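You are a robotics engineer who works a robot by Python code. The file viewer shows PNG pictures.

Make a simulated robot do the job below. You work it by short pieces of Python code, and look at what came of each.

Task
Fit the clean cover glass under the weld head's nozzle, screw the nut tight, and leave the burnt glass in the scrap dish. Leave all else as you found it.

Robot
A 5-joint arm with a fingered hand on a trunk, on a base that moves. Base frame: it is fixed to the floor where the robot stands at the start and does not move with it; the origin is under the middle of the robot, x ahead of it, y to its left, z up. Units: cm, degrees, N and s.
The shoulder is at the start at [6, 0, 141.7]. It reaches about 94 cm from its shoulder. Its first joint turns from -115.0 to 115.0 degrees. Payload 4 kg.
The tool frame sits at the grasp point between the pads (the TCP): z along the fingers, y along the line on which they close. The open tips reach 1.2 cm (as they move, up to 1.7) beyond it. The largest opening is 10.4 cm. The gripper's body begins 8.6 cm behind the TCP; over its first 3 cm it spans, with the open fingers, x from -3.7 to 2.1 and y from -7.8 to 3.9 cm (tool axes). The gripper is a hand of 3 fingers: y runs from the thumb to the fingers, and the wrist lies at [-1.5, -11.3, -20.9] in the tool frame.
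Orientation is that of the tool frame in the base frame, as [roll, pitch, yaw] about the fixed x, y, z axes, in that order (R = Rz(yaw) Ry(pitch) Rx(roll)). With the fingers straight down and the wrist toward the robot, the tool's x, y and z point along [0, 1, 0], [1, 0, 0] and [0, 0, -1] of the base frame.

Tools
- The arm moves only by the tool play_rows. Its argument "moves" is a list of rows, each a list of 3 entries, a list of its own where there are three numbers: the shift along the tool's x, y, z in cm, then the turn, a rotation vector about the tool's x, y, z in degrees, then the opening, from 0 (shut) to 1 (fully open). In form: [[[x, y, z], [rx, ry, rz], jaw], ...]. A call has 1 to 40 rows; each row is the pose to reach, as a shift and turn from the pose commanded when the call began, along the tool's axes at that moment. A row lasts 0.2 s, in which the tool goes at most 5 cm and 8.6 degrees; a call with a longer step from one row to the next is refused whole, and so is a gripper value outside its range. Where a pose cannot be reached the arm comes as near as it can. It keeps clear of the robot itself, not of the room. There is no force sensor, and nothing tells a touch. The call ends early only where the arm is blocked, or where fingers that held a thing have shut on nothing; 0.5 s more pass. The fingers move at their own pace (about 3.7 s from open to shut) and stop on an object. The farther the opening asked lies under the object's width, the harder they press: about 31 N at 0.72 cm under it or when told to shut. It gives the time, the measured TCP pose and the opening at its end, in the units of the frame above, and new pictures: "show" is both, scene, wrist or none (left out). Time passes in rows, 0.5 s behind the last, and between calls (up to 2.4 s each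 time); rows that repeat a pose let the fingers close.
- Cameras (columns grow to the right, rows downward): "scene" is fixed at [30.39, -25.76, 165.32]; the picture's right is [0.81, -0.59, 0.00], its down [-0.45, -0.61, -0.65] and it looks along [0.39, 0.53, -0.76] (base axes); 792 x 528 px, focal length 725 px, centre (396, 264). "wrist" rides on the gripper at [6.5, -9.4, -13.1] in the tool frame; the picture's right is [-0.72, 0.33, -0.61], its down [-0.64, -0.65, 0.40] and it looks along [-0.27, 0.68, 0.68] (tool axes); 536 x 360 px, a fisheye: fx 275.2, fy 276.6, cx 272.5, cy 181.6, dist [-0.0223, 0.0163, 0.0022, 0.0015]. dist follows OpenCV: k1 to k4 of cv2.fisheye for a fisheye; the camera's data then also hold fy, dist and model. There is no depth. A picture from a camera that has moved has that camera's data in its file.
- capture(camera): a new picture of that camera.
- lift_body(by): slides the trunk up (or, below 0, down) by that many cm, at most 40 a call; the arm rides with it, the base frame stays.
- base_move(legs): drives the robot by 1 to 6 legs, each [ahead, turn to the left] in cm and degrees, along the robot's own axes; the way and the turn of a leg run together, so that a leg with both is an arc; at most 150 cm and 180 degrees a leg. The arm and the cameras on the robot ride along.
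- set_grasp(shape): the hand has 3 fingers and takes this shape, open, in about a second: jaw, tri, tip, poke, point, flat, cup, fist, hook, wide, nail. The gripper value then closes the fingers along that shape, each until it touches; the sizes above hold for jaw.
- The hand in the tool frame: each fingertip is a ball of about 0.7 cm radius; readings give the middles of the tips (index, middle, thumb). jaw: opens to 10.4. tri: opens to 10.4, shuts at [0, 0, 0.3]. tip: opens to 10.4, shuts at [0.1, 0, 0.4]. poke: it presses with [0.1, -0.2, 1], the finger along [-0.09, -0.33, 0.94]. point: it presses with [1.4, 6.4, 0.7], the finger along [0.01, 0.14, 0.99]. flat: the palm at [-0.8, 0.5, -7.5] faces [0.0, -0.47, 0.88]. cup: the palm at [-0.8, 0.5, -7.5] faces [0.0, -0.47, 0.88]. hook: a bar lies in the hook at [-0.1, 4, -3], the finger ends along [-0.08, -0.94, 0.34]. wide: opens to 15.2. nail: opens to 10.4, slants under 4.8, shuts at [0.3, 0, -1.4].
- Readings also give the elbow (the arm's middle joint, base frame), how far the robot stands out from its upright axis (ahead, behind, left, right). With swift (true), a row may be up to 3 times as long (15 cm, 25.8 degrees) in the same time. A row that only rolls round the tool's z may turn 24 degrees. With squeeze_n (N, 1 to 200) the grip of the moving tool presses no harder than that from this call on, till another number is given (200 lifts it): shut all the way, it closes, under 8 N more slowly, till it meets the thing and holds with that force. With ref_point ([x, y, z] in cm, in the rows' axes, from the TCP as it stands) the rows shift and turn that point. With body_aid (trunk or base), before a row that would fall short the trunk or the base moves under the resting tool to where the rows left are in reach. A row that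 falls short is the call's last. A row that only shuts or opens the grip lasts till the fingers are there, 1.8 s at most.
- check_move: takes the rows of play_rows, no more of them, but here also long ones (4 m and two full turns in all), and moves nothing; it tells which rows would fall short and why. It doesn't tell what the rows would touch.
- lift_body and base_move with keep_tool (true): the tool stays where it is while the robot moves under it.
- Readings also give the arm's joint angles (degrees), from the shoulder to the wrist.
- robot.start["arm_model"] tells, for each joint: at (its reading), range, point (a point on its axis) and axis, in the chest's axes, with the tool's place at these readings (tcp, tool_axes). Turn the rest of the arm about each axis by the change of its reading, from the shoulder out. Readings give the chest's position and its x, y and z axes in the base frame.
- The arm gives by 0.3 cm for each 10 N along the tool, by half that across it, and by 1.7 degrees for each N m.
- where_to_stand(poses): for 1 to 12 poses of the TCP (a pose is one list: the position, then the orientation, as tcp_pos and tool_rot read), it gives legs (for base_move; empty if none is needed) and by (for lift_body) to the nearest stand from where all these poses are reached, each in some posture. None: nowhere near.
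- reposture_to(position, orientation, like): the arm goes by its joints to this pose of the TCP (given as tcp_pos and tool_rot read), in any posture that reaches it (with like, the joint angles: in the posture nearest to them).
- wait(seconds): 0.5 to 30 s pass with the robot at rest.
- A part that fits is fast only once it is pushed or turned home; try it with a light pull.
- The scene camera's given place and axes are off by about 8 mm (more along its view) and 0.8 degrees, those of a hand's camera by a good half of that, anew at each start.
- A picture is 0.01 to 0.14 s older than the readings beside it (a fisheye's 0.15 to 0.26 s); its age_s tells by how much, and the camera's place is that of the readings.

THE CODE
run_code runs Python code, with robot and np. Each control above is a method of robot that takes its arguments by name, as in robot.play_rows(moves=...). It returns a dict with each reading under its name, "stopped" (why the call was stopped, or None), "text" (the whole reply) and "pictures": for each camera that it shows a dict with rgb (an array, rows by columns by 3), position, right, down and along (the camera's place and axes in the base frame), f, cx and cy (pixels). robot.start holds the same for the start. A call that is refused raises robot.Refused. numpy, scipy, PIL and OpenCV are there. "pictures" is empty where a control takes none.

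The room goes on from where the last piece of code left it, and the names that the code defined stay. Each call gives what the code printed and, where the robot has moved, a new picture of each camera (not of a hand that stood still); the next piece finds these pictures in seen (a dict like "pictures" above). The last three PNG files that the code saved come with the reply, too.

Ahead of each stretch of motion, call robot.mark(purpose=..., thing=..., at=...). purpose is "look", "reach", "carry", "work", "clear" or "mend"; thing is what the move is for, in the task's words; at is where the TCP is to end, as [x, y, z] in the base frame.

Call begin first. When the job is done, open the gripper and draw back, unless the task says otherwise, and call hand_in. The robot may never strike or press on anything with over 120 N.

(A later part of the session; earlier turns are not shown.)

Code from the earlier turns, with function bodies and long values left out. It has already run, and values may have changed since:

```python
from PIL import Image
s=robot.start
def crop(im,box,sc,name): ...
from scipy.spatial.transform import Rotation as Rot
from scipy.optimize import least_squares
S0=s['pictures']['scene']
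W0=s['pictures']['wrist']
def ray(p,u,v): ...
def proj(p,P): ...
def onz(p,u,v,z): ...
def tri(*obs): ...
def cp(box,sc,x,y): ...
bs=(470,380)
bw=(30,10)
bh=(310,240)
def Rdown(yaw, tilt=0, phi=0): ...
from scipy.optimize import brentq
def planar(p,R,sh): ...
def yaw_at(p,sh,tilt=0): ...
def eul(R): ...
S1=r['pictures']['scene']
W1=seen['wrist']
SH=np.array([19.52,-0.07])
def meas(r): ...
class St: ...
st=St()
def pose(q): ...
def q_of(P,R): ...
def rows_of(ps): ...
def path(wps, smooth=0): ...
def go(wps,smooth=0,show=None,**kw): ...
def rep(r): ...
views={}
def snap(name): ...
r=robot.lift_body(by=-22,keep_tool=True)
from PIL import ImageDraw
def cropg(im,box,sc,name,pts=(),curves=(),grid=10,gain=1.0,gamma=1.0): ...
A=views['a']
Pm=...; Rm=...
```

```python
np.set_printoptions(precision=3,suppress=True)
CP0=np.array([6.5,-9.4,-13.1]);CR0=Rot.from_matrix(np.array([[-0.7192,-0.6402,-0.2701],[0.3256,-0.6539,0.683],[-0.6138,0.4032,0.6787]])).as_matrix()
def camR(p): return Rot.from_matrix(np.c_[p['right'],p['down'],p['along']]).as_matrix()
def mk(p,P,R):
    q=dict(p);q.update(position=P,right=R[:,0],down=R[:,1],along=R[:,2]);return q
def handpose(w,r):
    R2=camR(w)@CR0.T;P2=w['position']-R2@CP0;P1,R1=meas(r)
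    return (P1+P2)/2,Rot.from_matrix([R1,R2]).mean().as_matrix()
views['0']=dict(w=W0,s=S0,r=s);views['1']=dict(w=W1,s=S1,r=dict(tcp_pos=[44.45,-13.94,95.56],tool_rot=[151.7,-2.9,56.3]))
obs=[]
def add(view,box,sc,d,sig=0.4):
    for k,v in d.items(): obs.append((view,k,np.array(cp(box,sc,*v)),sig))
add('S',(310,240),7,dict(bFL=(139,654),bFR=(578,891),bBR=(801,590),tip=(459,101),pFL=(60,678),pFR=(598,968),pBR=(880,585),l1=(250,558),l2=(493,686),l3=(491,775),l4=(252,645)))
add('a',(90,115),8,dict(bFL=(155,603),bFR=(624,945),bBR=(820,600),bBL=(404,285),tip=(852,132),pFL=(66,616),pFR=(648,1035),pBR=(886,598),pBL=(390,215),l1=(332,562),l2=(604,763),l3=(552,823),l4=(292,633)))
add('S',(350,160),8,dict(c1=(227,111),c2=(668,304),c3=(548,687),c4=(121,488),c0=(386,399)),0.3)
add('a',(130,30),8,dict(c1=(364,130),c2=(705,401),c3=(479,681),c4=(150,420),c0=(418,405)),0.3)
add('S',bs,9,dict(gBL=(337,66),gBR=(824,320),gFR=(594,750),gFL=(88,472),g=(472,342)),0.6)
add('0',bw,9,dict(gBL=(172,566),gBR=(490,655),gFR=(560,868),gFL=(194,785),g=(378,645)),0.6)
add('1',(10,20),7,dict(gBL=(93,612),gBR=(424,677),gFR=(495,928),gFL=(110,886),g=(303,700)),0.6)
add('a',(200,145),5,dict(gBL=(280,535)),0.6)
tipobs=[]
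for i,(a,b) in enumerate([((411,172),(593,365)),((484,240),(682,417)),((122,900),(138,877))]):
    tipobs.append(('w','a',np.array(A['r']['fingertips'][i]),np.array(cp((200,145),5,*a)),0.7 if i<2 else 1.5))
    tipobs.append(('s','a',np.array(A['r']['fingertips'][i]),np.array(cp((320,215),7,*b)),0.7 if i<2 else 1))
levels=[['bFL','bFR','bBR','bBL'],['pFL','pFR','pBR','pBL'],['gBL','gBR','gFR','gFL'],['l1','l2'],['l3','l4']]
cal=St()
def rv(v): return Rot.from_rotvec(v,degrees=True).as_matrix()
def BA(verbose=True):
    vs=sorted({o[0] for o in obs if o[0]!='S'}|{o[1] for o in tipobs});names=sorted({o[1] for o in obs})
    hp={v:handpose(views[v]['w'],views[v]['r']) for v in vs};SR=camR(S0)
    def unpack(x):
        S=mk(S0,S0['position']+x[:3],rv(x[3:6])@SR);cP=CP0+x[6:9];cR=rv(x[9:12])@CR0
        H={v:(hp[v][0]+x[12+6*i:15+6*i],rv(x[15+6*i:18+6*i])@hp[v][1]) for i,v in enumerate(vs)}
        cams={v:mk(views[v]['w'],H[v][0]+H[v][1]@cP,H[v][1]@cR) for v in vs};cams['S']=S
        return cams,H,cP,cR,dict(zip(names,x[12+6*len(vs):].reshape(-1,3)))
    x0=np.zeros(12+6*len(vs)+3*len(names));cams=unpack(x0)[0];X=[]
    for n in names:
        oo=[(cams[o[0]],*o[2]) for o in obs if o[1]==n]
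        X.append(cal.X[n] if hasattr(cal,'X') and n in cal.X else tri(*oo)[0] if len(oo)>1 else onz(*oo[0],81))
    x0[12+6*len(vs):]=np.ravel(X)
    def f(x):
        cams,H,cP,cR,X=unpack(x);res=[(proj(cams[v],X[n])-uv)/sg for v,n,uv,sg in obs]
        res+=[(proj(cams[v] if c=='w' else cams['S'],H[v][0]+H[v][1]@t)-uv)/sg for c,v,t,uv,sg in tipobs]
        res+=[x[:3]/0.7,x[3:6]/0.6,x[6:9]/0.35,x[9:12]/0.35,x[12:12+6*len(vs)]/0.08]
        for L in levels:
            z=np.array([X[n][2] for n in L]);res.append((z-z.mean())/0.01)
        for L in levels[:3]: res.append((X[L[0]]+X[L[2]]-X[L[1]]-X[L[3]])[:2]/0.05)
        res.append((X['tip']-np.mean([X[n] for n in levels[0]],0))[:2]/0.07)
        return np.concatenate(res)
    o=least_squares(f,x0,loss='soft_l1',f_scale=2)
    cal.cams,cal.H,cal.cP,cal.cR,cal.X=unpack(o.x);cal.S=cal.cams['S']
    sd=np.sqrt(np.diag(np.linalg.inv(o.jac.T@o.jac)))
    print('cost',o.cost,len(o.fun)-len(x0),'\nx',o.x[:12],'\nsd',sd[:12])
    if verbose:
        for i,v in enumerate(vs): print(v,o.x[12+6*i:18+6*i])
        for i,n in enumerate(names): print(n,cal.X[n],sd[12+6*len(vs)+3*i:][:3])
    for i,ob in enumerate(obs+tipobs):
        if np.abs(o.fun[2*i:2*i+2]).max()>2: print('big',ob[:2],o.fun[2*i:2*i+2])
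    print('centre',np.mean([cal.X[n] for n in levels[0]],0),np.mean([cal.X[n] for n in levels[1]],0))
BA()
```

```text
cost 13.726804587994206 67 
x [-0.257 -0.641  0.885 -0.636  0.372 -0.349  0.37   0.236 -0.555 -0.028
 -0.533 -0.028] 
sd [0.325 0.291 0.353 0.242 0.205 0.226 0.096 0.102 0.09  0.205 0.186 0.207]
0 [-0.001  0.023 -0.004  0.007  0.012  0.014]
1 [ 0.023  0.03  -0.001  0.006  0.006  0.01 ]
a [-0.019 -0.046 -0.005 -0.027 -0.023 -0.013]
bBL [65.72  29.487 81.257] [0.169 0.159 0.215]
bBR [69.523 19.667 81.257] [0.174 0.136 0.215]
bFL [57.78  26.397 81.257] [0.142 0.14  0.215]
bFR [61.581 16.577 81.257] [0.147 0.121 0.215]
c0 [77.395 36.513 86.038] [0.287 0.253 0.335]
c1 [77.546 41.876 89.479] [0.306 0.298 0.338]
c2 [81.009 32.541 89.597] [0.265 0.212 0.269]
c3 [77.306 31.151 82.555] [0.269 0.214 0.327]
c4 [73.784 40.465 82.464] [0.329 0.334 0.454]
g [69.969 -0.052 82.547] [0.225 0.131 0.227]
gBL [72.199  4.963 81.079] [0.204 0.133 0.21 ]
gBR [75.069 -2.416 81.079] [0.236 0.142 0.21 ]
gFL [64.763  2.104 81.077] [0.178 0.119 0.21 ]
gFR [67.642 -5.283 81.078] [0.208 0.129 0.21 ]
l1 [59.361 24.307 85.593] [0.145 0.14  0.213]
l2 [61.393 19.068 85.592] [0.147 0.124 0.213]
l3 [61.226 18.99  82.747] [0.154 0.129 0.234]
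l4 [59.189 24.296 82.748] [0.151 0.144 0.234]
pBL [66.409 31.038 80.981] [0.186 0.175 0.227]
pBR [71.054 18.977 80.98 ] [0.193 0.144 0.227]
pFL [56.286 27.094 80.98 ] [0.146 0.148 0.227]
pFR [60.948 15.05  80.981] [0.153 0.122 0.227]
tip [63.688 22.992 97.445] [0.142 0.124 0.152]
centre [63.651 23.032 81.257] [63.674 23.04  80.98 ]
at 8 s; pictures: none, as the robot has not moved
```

```python
C=np.array([63.66,23.03])
def circ(c,r,z,n=72):
    t=np.linspace(0,2*np.pi,n,endpoint=False);return np.c_[c[0]+r*np.cos(t),c[1]+r*np.sin(t),np.full(n,z)]
def fitcirc(cam,pts,c,r0=2,z0=90):
    o=least_squares(lambda x:[np.linalg.norm(onz(cam,*p,x[1])[:2]-c)-x[0] for p in pts],[r0,z0]);return o.x,np.abs(o.fun).max()
ca=cal.cams['a']
print(fitcirc(ca,[cp((90,115),8,*p) for p in [(690,128),(590,160),(543,250),(575,365),(650,440),(750,474),(850,440),(901,340),(885,265)]],C))
print(fitcirc(cal.S,[cp(bh,7,*p) for p in [(310,268),(345,190),(385,160),(530,155),(590,200),(614,265),(570,345),(462,379),(350,342)]],C))
cs=[circ(C,2.85,92.95),circ(C,2.9,89.1),circ(C,1.6,92.95),circ(C,2.8,86.5),circ(C,0.6,97.45,20)]
cropg(A['w']['rgb'],(90,115,220,250),8,'a.png',curves=[proj(ca,c) for c in cs])
cropg(S0['rgb'],(310,240,450,390),7,'b.png',curves=[proj(cal.S,c) for c in cs])
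```

```text
(array([ 2.811, 93.116]), np.float64(0.05003875025868032))
(array([ 2.824, 92.933]), np.float64(0.04957909497838031))
at 8 s; pictures: a.png, b.png
```

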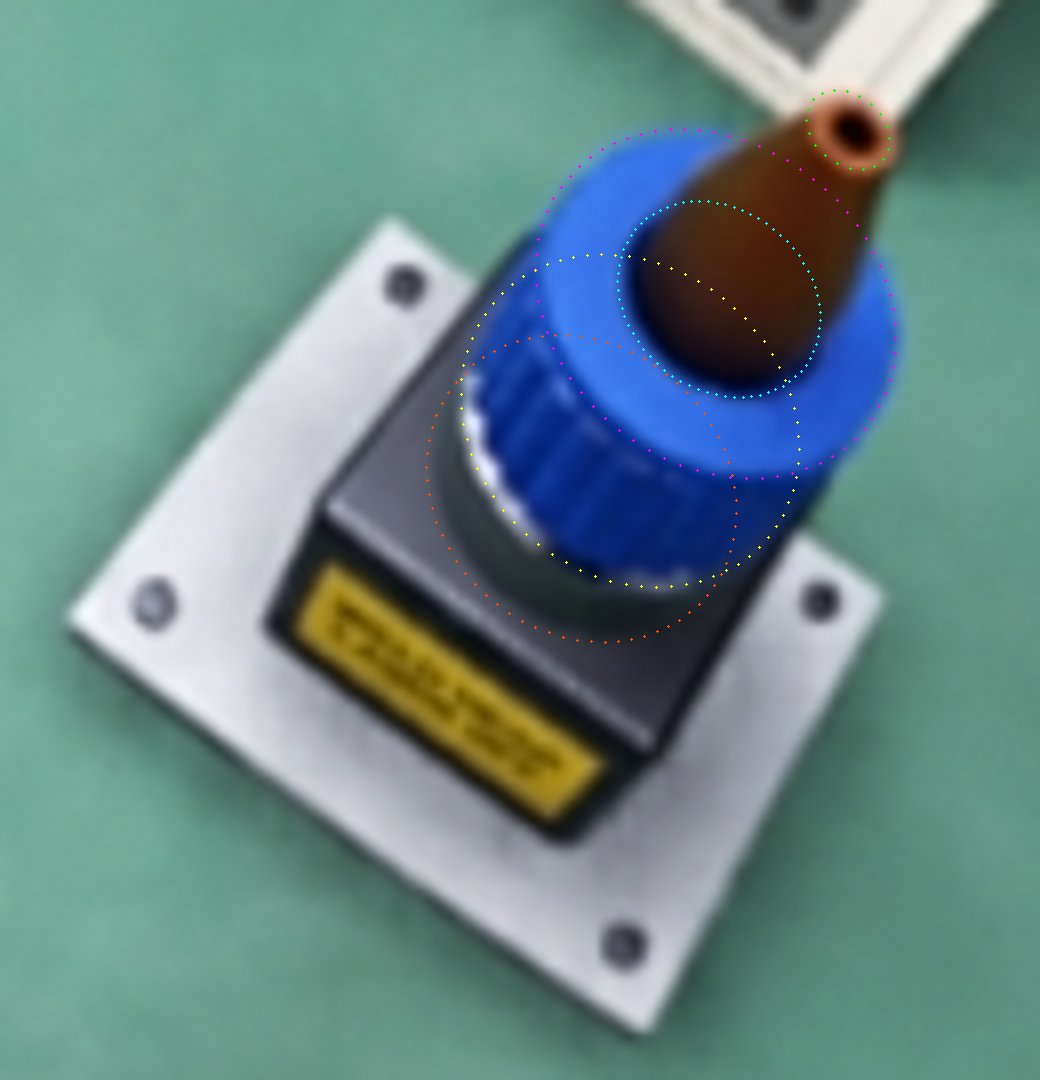

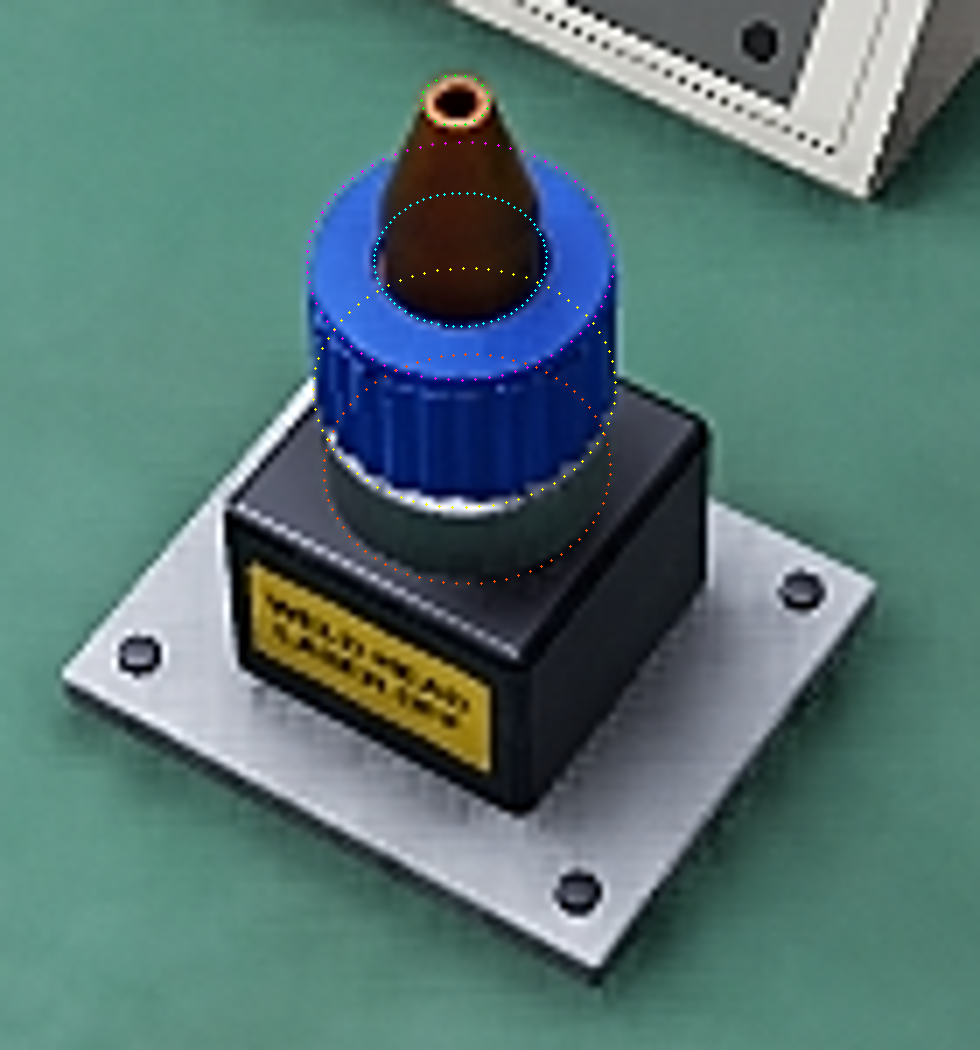

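```python
st.P=st.P+np.array([0.21,0.2,-0.04]);st.R=rv([0.04,0.35,0.19])@st.R
G=np.array([-0.12,0,0.32])   # point midway between the fingertip centres, tool frame
def pose(q):
    p=np.array(q[:3],float);yaw=yaw_at(p,SH,q[4])+q[3]
    yaw=yaw_at(p-Rdown(yaw-q[3],q[4])@G,SH,q[4])+q[3]
    phi=brentq(lambda f:planar(p-Rdown(yaw,q[4],f)@G,Rdown(yaw,q[4],f),SH),-70,70)
    R=Rdown(yaw,q[4],phi);return p-R@G,R
SH=np.array([19.58,-0.07])
st.q=np.r_[st.P+st.R@G,0,0]
def mark(purpose,thing,q):
    q=np.r_[q,[0]*(5-len(q))];robot.mark(purpose=purpose,thing=thing,at=[round(float(v),2) for v in pose(q)[0]])
for psi in(-35,35):
    print(robot.check_move(moves=rows_of([(*pose([*C,91.5,psi,0]),0.8)]))['text'])
mark("reach","nut",[*C,91.5,-35])
r=go([([*C,100,-35,0],0.8,3)]);print(r['joint angles'])
snap('b');
```

```text
every row is in reach
fingertips at the last pose, as now bent (base frame): [[69.5, 22.8, 91.9], [69.4, 21.4, 91.0], [57.9, 24.1, 91.7]]
every row is in reach
fingertips at the last pose, as now bent (base frame): [[65.9, 28.5, 91.2], [67.3, 27.8, 91.9], [60.7, 18.0, 91.5]]
t 9.6 q [ 63.66  23.03 100.   -35.     0.  ] err [-0.092 -0.132 -0.058] [ 0.084  0.075 -0.313] w 8.24 tips [[0.56, 4.77, 0.44], [-1.13, 4.76, 0.37], [-0.02, -4.88, 0.3]] stop None
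[-23.8, 23.4, 0.0, 134.5, 0.0, -23.5, 42.6]
at 10 s; pictures: scene, wrist
```

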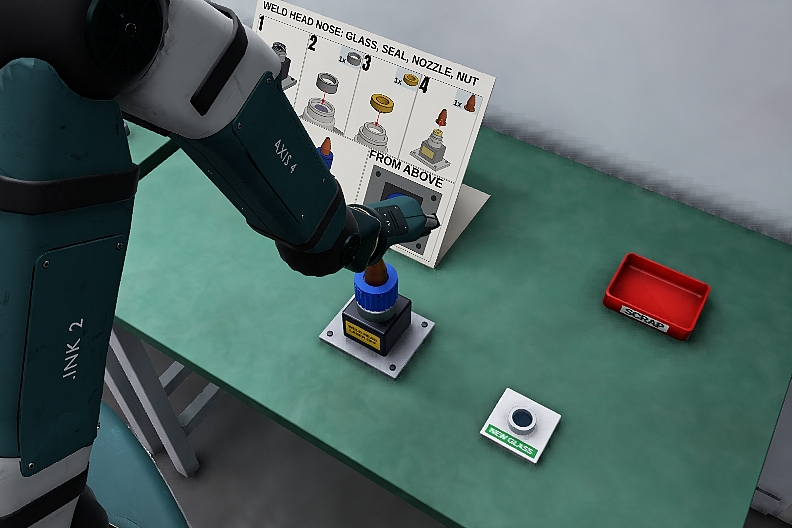

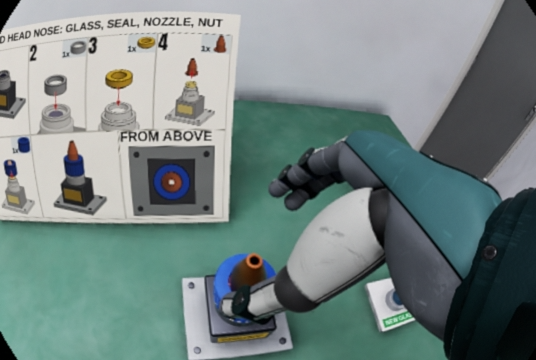

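```python
def camof(name):
    if name in cal.cams: return cal.cams[name]
    v=views[name];P,R=handpose(v['w'],v['r']);return mk(v['w'],P+R@cal.cP,R@cal.cR)
from scipy import ndimage as ndi
def blob(im,uv,sig,dark=True,rad=4):
    g=im.astype(float).mean(2);L=ndi.gaussian_laplace(g,sig)*(1 if dark else -1)*sig**2
    u,v=np.round(uv).astype(int)
    if not(rad+2<u<im.shape[1]-rad-2 and rad+2<v<im.shape[0]-rad-2): return None,0
    w=L[v-rad:v+rad+1,u-rad:u+rad+1];j,i=np.unravel_index(w.argmax(),w.shape);u+=i-rad;v+=j-rad
    dx=(L[v,u-1]-L[v,u+1])/(2*(L[v,u-1]-2*L[v,u]+L[v,u+1]));dy=(L[v-1,u]-L[v+1,u])/(2*(L[v-1,u]-2*L[v,u]+L[v+1,u]))
    return np.array([u+dx,v+dy]),L[v,u]
def auto(name,keys,store=True):
    c=camof(name);out=[]
    for k in keys:
        d=np.linalg.norm(cal.X[k]-c['position']);pr=proj(c,cal.X[k])
        uv,sc=blob(c['rgb'],pr,(0.3 if k=='tip' else 0.4)*275/d/1.414,k!='c0')
        if uv is None: continue
        print(k,uv-pr,round(sc,1),end='; ');out.append((name,k,uv,0.3))
    print()
    if store: obs.extend(out)
    return out
oo=auto('b',['bFL','bBL','bFR','tip','c0','c1','c2','c3','c4'])
cb=camof('b')
cropg(cb['rgb'],(170,240,310,360),7,'a.png',pts=[o[2] for o in oo])
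cropg(cb['rgb'],(0,20,240,230),5,'b.png')
cropg(cb['rgb'],(350,260,430,345),8,'c.png',pts=[proj(cb,cal.X[k]) for k in('gBL','gFL')])
```

```text
bFL [ 0.314 -0.438] 37.5; bBL [-0.347 -0.322] 61.4; bFR [-0.682 -0.082] 62.0; tip [-1.358  0.032] 74.3; c0 [-0.684  0.235] 86.4; c1 [-0.715  0.42 ] 47.4; c2 [-0.872  0.368] 46.1; c3 [-0.702  0.397] 43.1; c4 [-0.588  0.333] 44.4;
at 10 s; pictures: a.png, b.png, c.png
```

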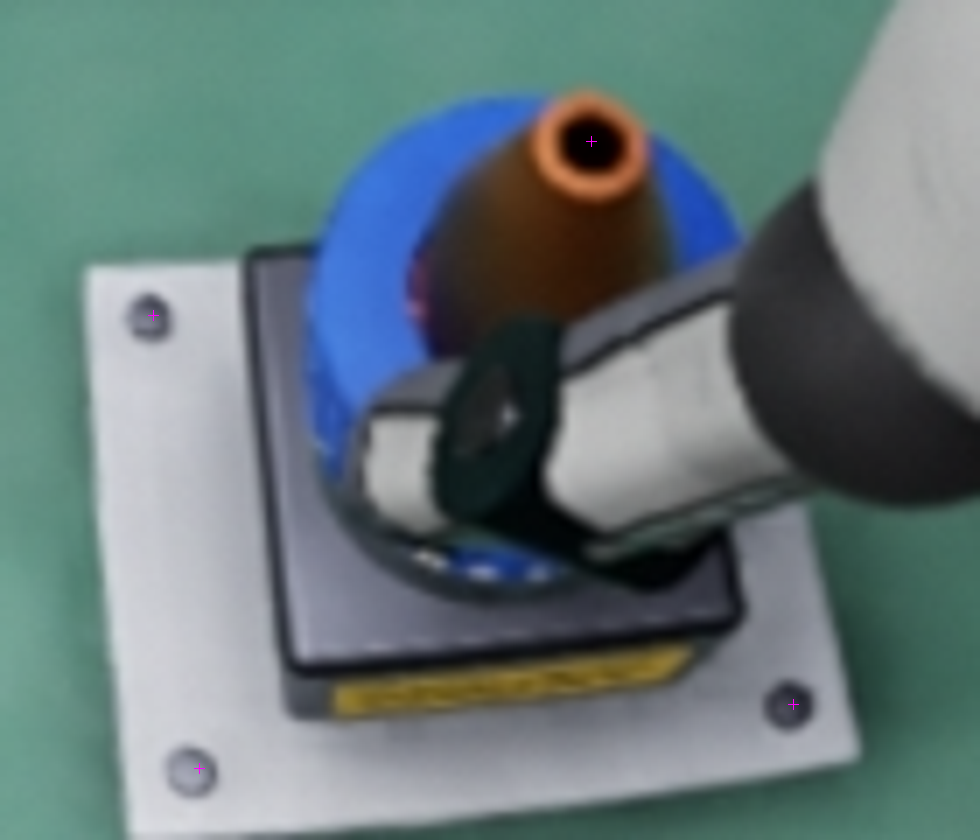

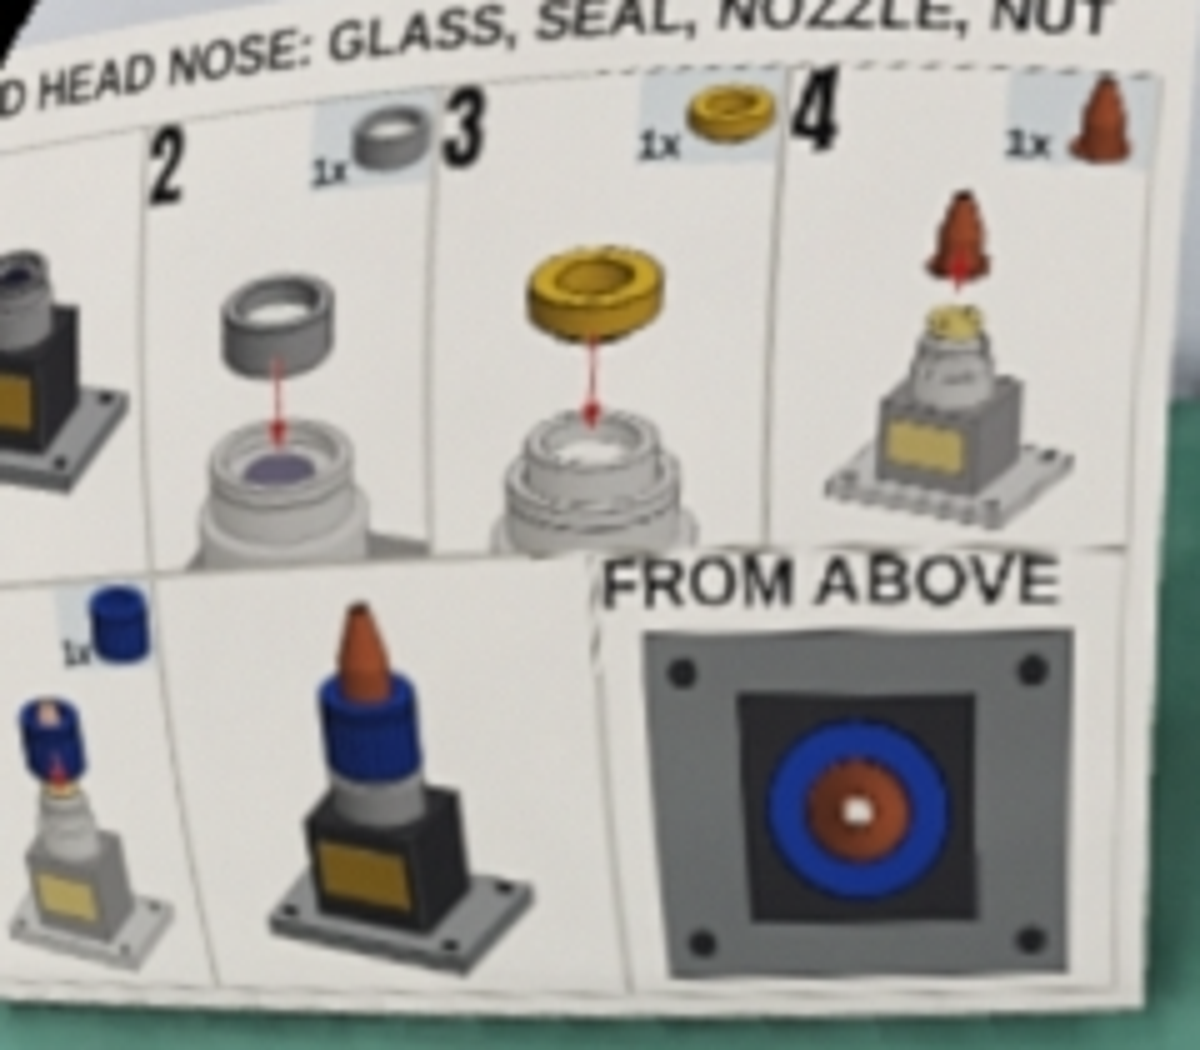

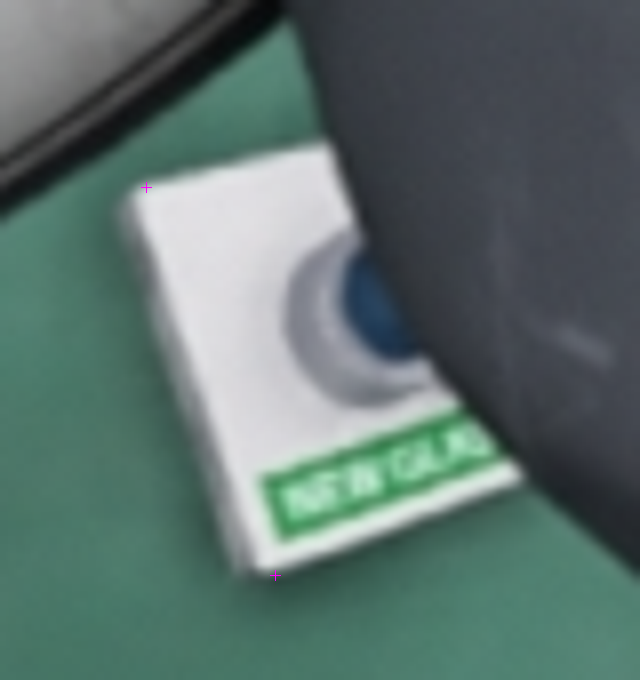

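```python
obs[:]=[o for o in obs if not(o[0]=='b' and o[1] in('bFL','bBL','bFR'))]
add('b',(170,240),7,dict(bFL=(191,772),bBL=(149,317),bFR=(789,705),pBL=(84,266),pFR=(862,758),l1=(332,685),l4=(334,718)))
add('b',(350,260),8,dict(gBL=(132,188),gFL=(260,575)),0.6)
BA()
C=np.mean([cal.X[n] for n in levels[0]+levels[1]],0)[:2];print(C)
r=go([([*C,91.6,-35,0],0.72,2)]);snap('c');
```

```text
cost 16.59347468489965 97 
x [-0.162 -0.696  1.043 -0.7    0.401 -0.182  0.38   0.196 -0.586 -0.004
 -0.613 -0.155] 
sd [0.267 0.246 0.315 0.21  0.176 0.161 0.081 0.088 0.083 0.164 0.144 0.152]
0 [-0.004  0.018 -0.011  0.004  0.017  0.012]
1 [ 0.024  0.036 -0.004  0.007  0.008  0.011]
a [-0.017 -0.008 -0.026 -0.01  -0.006 -0.011]
b [-0.    -0.038  0.03  -0.021 -0.016 -0.   ]
bBL [65.698 29.556 81.168] [0.124 0.101 0.177]
bBR [69.532 19.73  81.168] [0.138 0.093 0.177]
bFL [57.736 26.432 81.168] [0.106 0.091 0.177]
bFR [61.575 16.611 81.168] [0.117 0.084 0.177]
c0 [77.329 36.589 86.002] [0.211 0.164 0.275]
c1 [77.468 41.973 89.424] [0.239 0.218 0.292]
c2 [80.975 32.645 89.541] [0.197 0.134 0.216]
c3 [77.24  31.209 82.525] [0.193 0.13  0.259]
c4 [73.676 40.505 82.452] [0.227 0.214 0.358]
g [70.07   0.001 82.391] [0.196 0.111 0.194]
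gBL [72.296  5.033 80.909] [0.161 0.104 0.165]
gBR [75.196 -2.367 80.91 ] [0.193 0.116 0.166]
gFL [64.852  2.16  80.907] [0.143 0.101 0.165]
gFR [67.76  -5.253 80.909] [0.173 0.113 0.166]
l1 [59.323 24.389 85.477] [0.107 0.088 0.174]
l2 [61.395 19.119 85.477] [0.119 0.088 0.174]
l3 [61.205 19.021 82.682] [0.124 0.092 0.19 ]
l4 [59.168 24.319 82.682] [0.112 0.09  0.19 ]
pBL [66.37  31.103 80.91 ] [0.131 0.111 0.184]
pBR [71.047 19.032 80.909] [0.149 0.098 0.184]
pFL [56.23  27.126 80.908] [0.111 0.102 0.184]
pFR [60.921 15.074 80.91 ] [0.12  0.086 0.183]
tip [63.669 23.042 97.419] [0.105 0.075 0.132]
centre [63.635 23.082 81.168] [63.642 23.084 80.909]
[63.638 23.083]
t 11.0 q [ 63.638  23.083  91.6   -35.      0.   ] err [ 0.009  0.075 -0.148] [ 0.366 -0.058 -0.127] w 7.51 tips [[0.52, 4.44, 0.32], [-1.12, 4.48, 0.41], [-0.01, -4.52, 0.3]] stop None
at 11 s; pictures: scene, wrist
```

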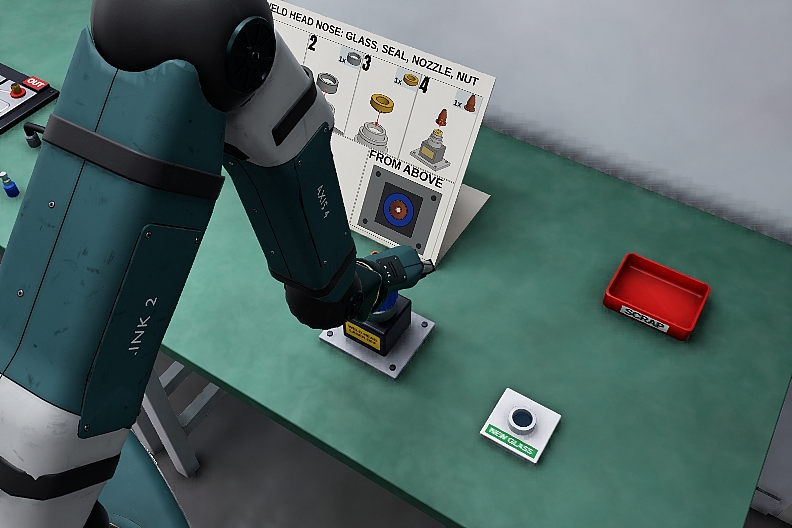

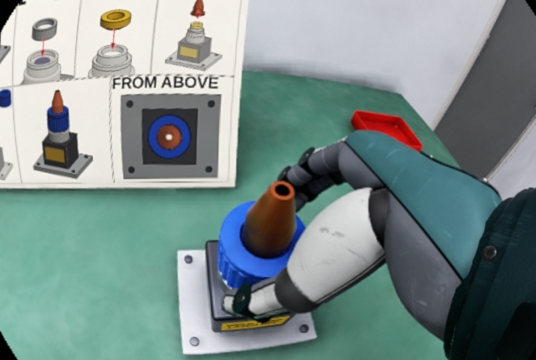

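```python
def toolcam(w): return mk(w,cal.cP,cal.cR)
tc=toolcam(views['c']['w'])
def onx(p,u,v,x):
    o,d=ray(p,u,v);return o+d*(x-o[0])/d[0]
for uv in [(243,303),(300,287),(335,240),(368,213),(285,268),(305,232),(330,203),(362,187),(352,160),(350,182)]:
    print(uv,onx(tc,*uv,0),onx(tc,*uv,-0.5))
cs=[circ([-0.12,0],0.6,-5.5,24),circ([-0.12,0],1.45,-2.6,36),circ([-0.12,0],2.85,-1.1)]
cropg(tc['rgb'],(190,120,420,350),4,'a.png',curves=[proj(tc,c) for c in cs],gamma=0.7)
auto('c',['tip','c0','c1','c2','c3','c4']);
cropg(tc['rgb'],(170,170,330,360),6,'b.png')
```

```text
(243, 303) [ 0.    -4.558 -0.794] [-0.5   -4.221  0.143]
(300, 287) [ 0.    -4.081 -5.023] [-0.5   -3.709 -4.393]
(335, 240) [ 0.    -1.923 -6.427] [-0.5   -1.394 -5.9  ]
(368, 213) [ 0.    -1.047 -8.102] [-0.5   -0.455 -7.696]
(285, 268) [ 0.    -2.727 -3.4  ] [-0.5   -2.256 -2.652]
(305, 232) [ 0.    -0.585 -4.031] [-0.5    0.041 -3.33 ]
(330, 203) [ 0.     0.906 -5.408] [-0.5    1.641 -4.807]
(362, 187) [ 0.     0.953 -7.527] [-0.5    1.691 -7.079]
(352, 160) [ 0.     3.966 -6.449] [-0.5    4.923 -5.923]
(350, 182) [ 0.     1.881 -6.613] [-0.5    2.686 -6.099]
tip [-2.41   3.074] 53.9; c0 [-0.398  0.887] 93.1; c1 [-0.241  0.723] 50.1; c2 [-0.529  1.172] 50.6; c3 [-0.467  0.554] 51.4; c4 [-0.171  0.559] 49.9;
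at 11 s; pictures: a.png, b.png
```

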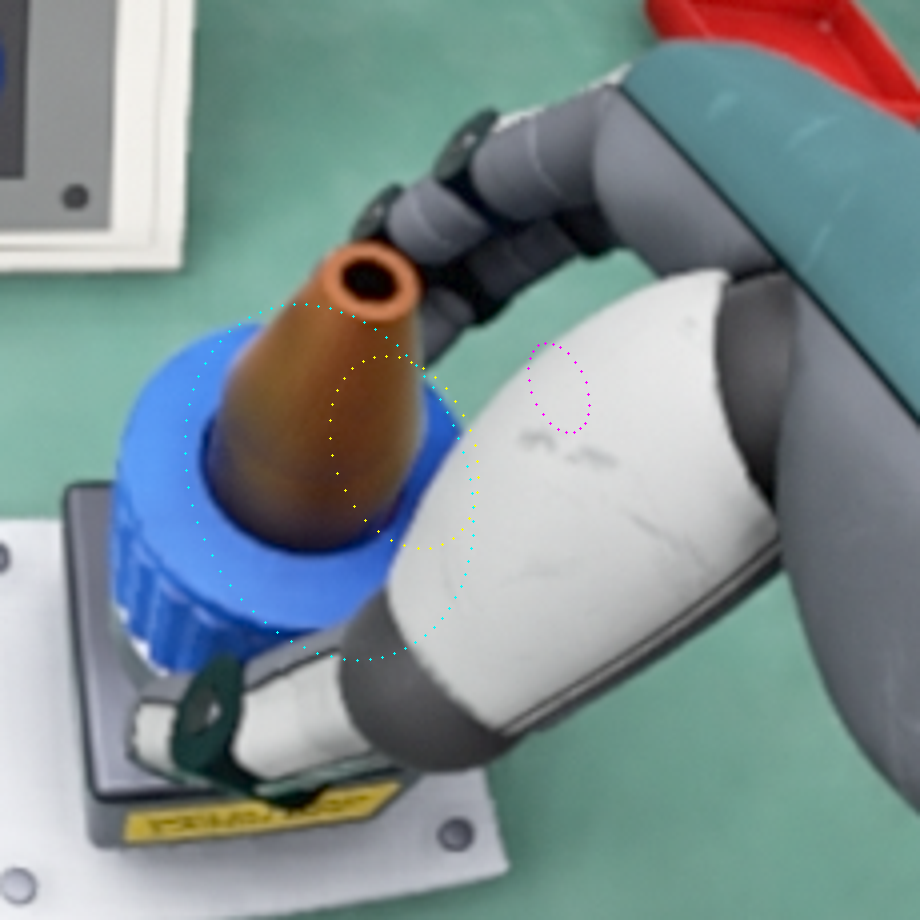

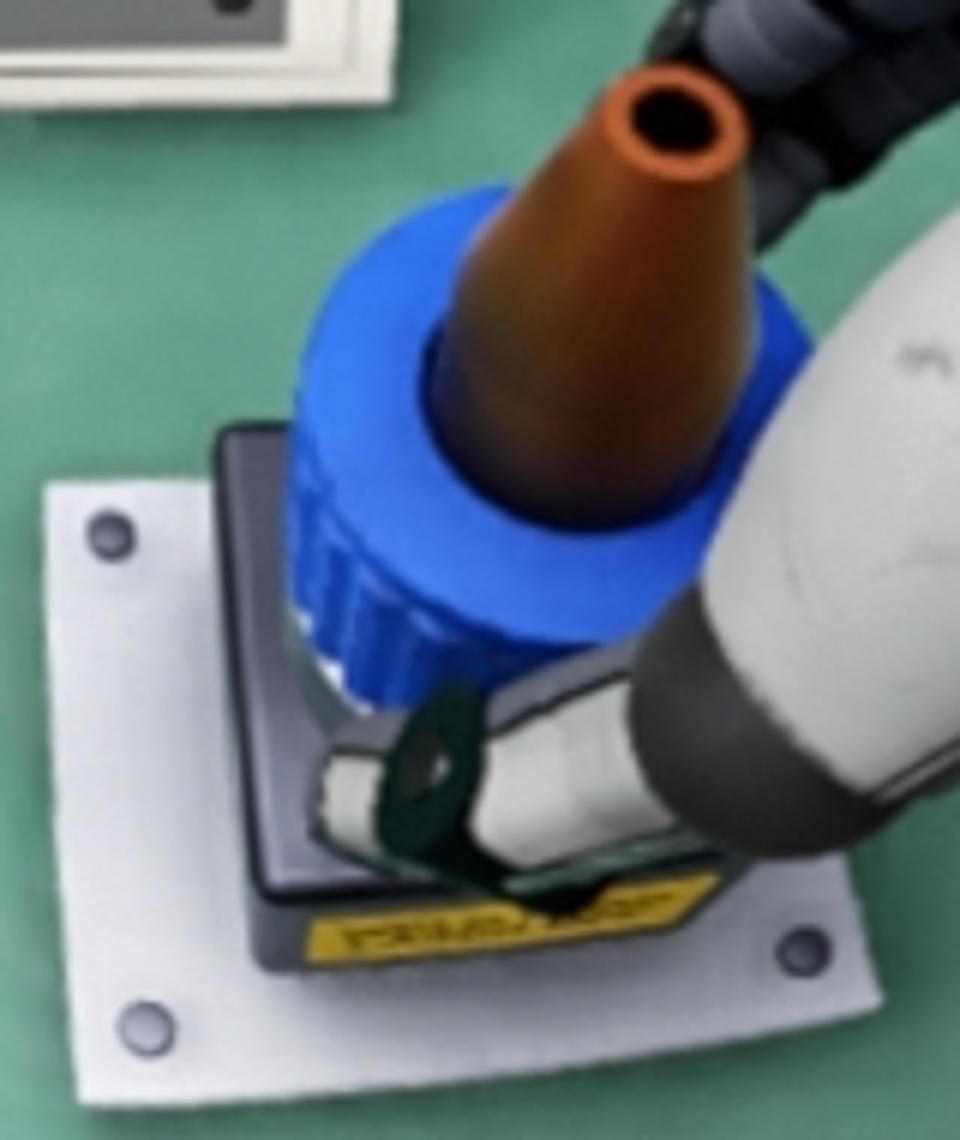

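```python
add('c',(170,170),6,dict(bFL=(147,1028),bBL=(112,535),bFR=(804,951),pBL=(42,482),pFL=(78,1107),pFR=(885,1003),l4=(305,964)))
BA(False)
C=np.mean([cal.X[n] for n in levels[0]+levels[1]],0)[:2];print(C,cal.X['tip'])
def grip(j,**kw):
    r=robot.play_rows(moves=[[[0,0,0],[0,0,0],j]],**kw);st.jaw=j;rep(r);return r
mark("work","nut",[*C,91.6,35])
grip(0.42);snap('d')
go([([*C,91.62,0,0],None,2)]);snap('e');
```

```text
cost 21.871975372953063 123 
x [-0.271 -0.77   1.025 -0.693  0.324 -0.152  0.449  0.142 -0.604 -0.071
 -0.725 -0.124] 
sd [0.257 0.232 0.303 0.194 0.167 0.151 0.073 0.082 0.081 0.148 0.129 0.138]
centre [63.664 23.106 81.073] [63.657 23.098 80.854]
[63.66  23.102] [63.706 23.092 97.279]
t 12.3 q [ 63.638  23.083  91.6   -35.      0.   ] err [-0.031  0.075 -0.148] [ 0.196  0.147 -0.03 ] w 4.4 tips [[0.58, 2.99, 0.37], [-1.11, 2.97, 0.42], [0.07, -3.38, 0.32]] stop None
t 14.4 q [63.66  23.102 91.62   0.     0.   ] err [ 0.112  0.17  -0.01 ] [ 0.355 -0.272 -0.336] w 4.66 tips [[0.51, 2.89, 0.45], [-1.02, 2.94, 0.44], [-0.41, -3.49, 0.29]] stop None
at 14 s; pictures: scene, wrist
```

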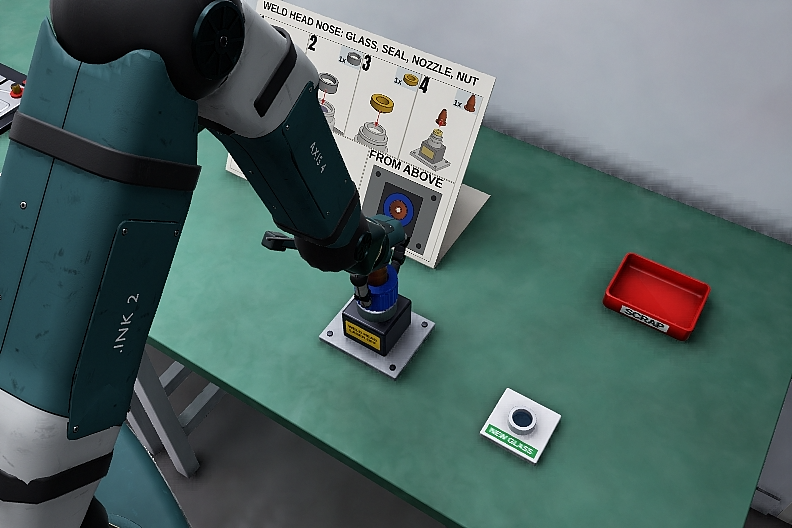

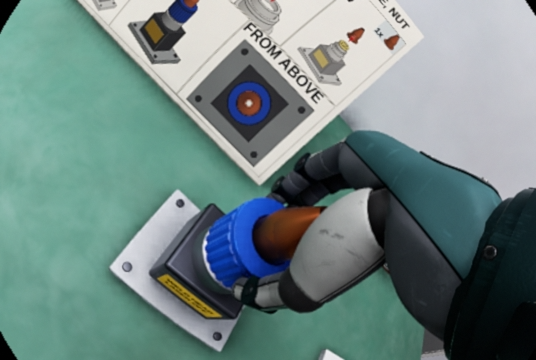

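```python
def locate(name,keys=('c0','c1','c2','c3','c4','bFL','bBL','bFR'),verbose=True):
    # refine this view's camera pose on fixed landmarks
    v=views[name];P,R=handpose(v['w'],v['r']);c=mk(v['w'],P+R@cal.cP,R@cal.cR);ob=[]
    for k in keys:
        d=np.linalg.norm(cal.X[k]-c['position']);pr=proj(c,cal.X[k])
        uv,sc=blob(c['rgb'],pr,0.42*275/d/1.414,k!='c0',rad=3)
        if uv is not None and sc>30 and np.linalg.norm(uv-pr)<3.5: ob.append((k,uv))
    def cam(x):
        R2=rv(x[3:])@R;return mk(v['w'],P+x[:3]+R2@cal.cP,R2@cal.cR)
    f=lambda x:np.concatenate([(proj(cam(x),cal.X[k])-uv)/(0.25 if k[0]=='c' else 0.4) for k,uv in ob]+[x/0.09])
    o=least_squares(f,np.zeros(6),loss='soft_l1')
    v['cam']=cam(o.x);v['H']=(P+o.x[:3],rv(o.x[3:])@R);v['ob']=ob
    if verbose: print(name,[k for k,_ in ob],'corr',o.x,'cost',round(o.cost,1),'G at',v['H'][0]+v['H'][1]@G)
    return v['cam']
def sample(c,P):
    uv=proj(c,P.reshape(-1,3));im=c['rgb'].astype(float)
    return np.stack([ndi.map_coordinates(im[...,k],[uv[:,1],uv[:,0]],order=3,mode='nearest') for k in range(3)],-1).reshape(*P.shape[:-1],3)
def unwrap(c,cen,r=2.88,a=(110,300),z=(94.2,88.2)):
    T,Z=np.meshgrid(np.radians(np.arange(a[0],a[1],0.2)),np.arange(z[0],z[1],-0.025))
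    return sample(c,np.stack([cen[0]+r*np.cos(T),cen[1]+r*np.sin(T),Z],-1))
def strips(cams,name='a.png',cen=None):
    im=np.clip(np.vstack([unwrap(c,C if cen is None else cen) for c in cams]),0,255)
    im=(255*(im/255)**0.7).astype(np.uint8);im[::4,::75]=(255,255,0);Image.fromarray(im).save(name)
def scam(name):
    q=dict(cal.S);q['rgb']=views[name]['s']['rgb'];return q
for n in 'acde': locate(n)
strips([views['a']['cam'],views['d']['cam'],views['e']['cam'],scam('0'),scam('e')])
for n,fn in(('d','b.png'),('e','c.png')):
    v=views[n];cropg(v['w']['rgb'],(180,150,340,330),6,fn,pts=proj(toolcam(v['w']),np.array(v['r']['fingertips'])),curves=[proj(v['cam'],circ(C,2.82,92.9))],gamma=0.7)
```

```text
a ['c0', 'c1', 'c2', 'c3', 'c4', 'bFL', 'bBL', 'bFR'] corr [-0.021  0.042 -0.059 -0.005  0.026 -0.02 ] cost 1.0 G at [ 56.258  12.104 104.643]
c ['c0', 'c1', 'c2', 'c3', 'c4', 'bFL', 'bBL', 'bFR'] corr [-0.017  0.007  0.087  0.004 -0.014 -0.133] cost 5.3 G at [63.701 23.139 91.602]
d ['c0', 'c1', 'c2', 'c3', 'c4', 'bFL', 'bBL', 'bFR'] corr [-0.021  0.032 -0.121 -0.006  0.006 -0.197] cost 6.7 G at [63.657 23.161 91.391]
e ['c0', 'c1', 'c2', 'c3', 'c4', 'bFL', 'bBL', 'bFR'] corr [-0.074 -0.16  -0.142  0.009  0.013 -0.351] cost 8.7 G at [63.776 23.105 91.561]
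at 14 s; pictures: a.png, b.png, c.png
```

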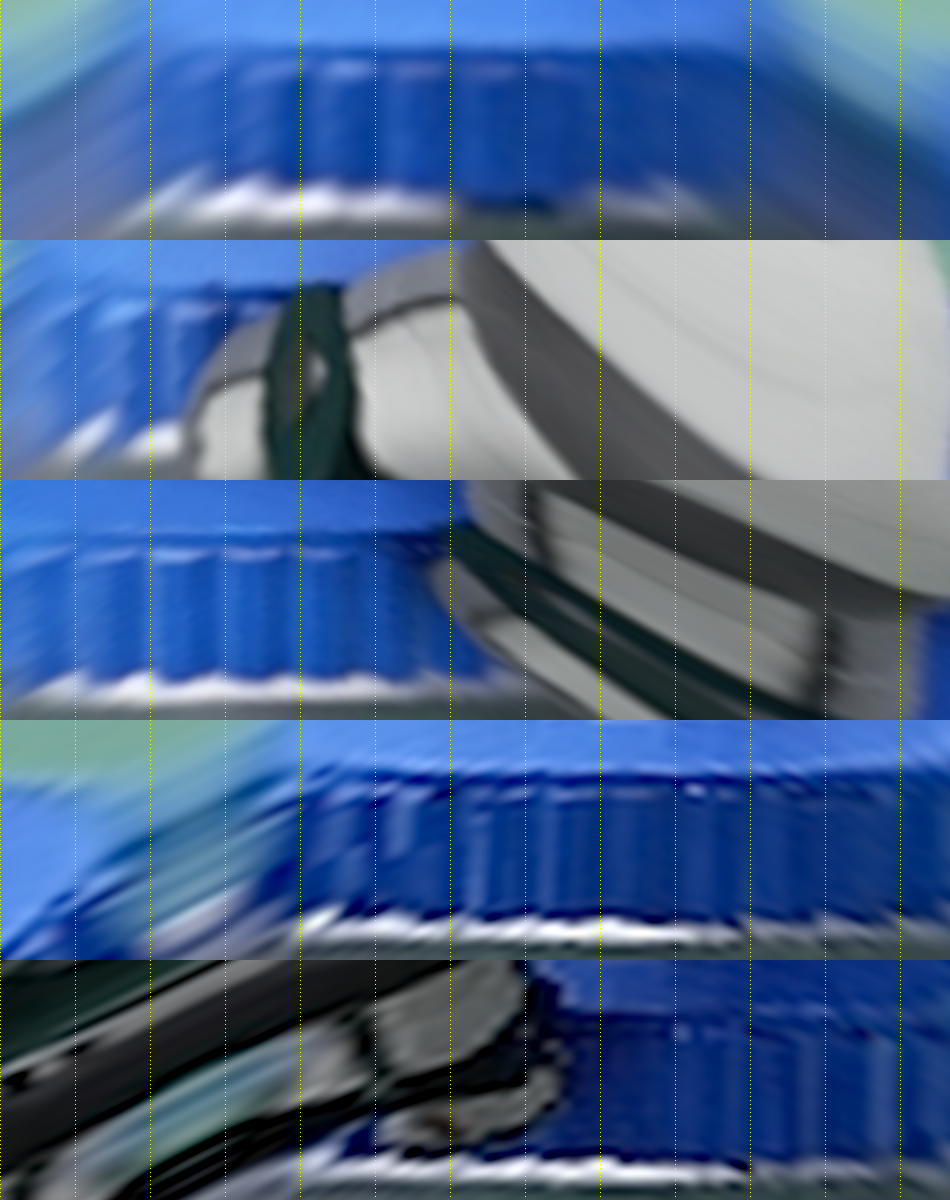

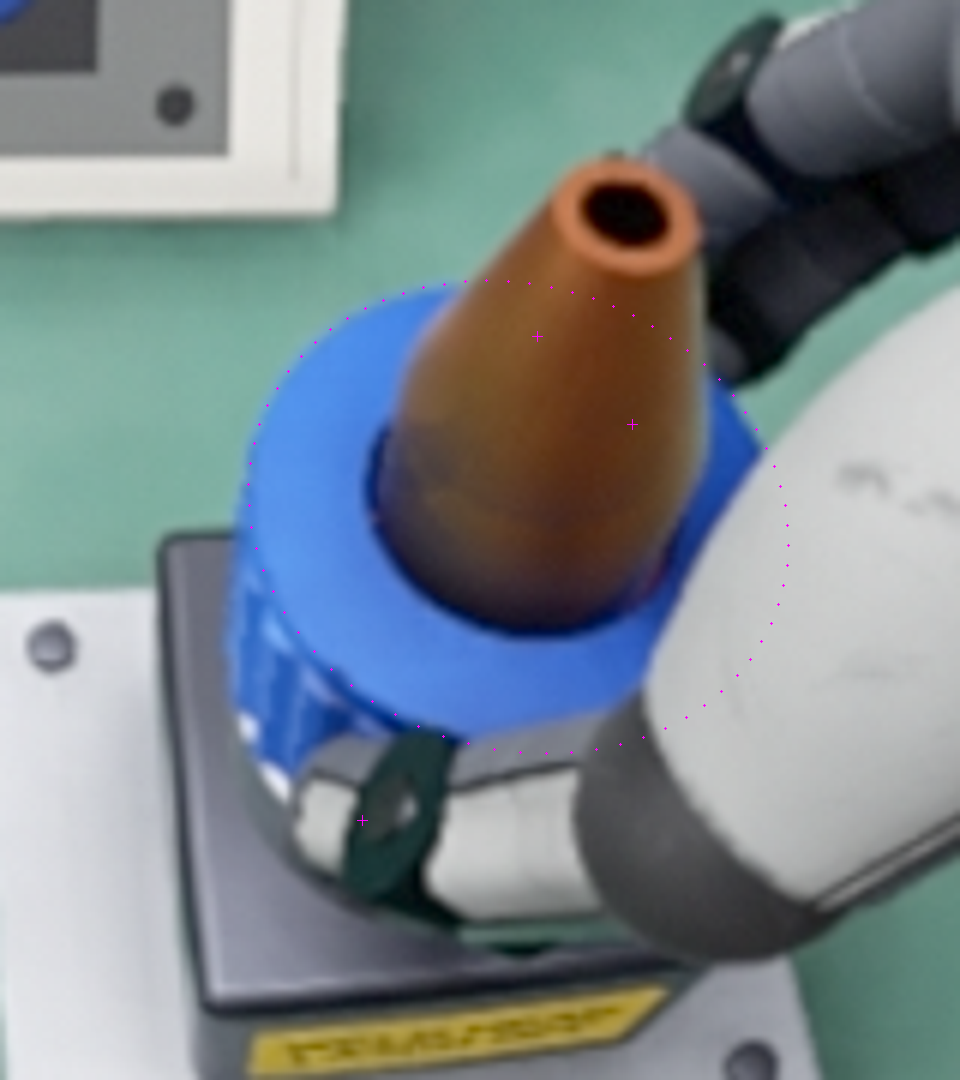

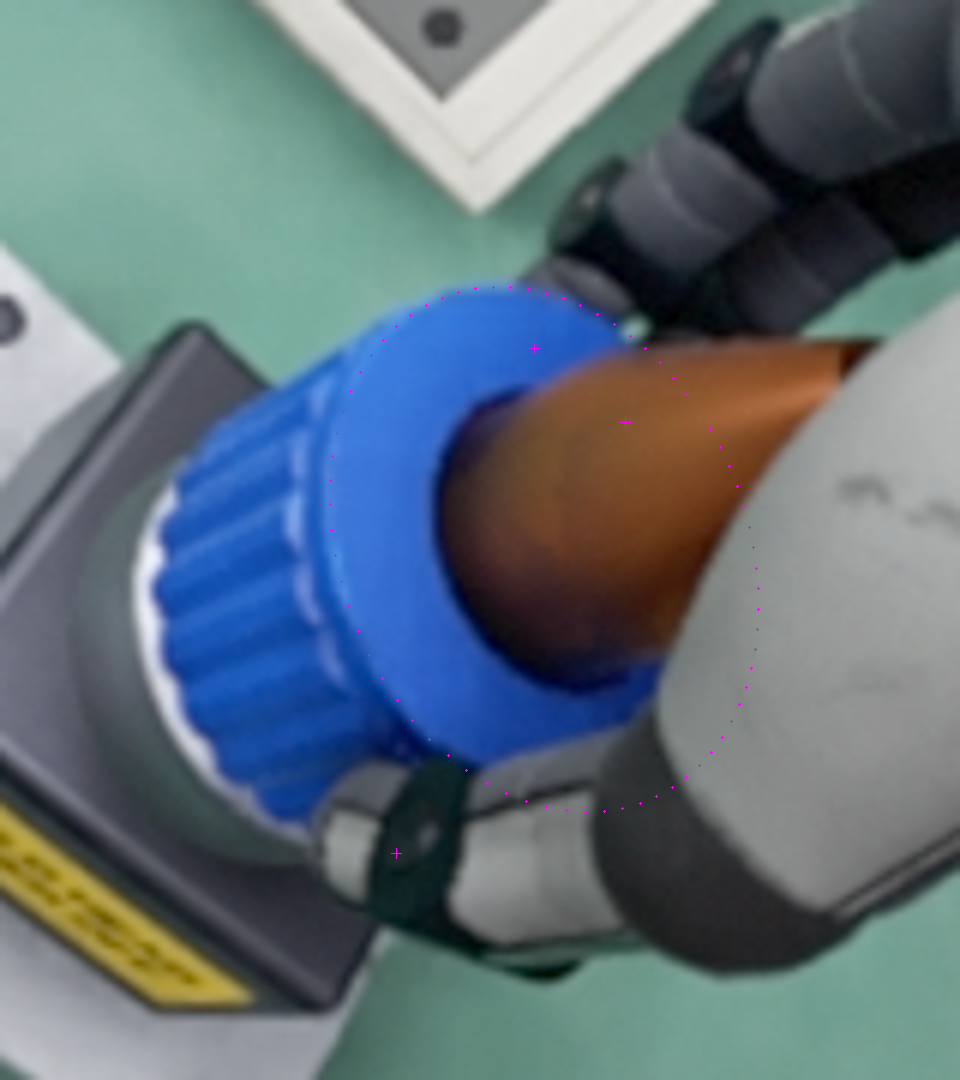

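```python
go([([*C,91.65,37,0],None,2)]);snap('f');locate('f')
strips([views['e']['cam'],views['f']['cam'],scam('0'),scam('e'),scam('f')])
```

```text
t 16.5 q [63.66  23.102 91.65  37.     0.   ] err [0.075 0.299 0.173] [ 0.369 -0.038  0.065] w 4.68 tips [[0.49, 2.98, 0.35], [-1.11, 3.0, 0.43], [-0.05, -3.43, 0.39]] stop None
f ['c0', 'c1', 'c3', 'c4', 'bFL', 'bBL', 'bFR'] corr [-0.006 -0.215 -0.169 -0.007  0.014 -0.357] cost 8.4 G at [63.756 23.143 91.688]
at 17 s; pictures: scene, wrist, a.png
```

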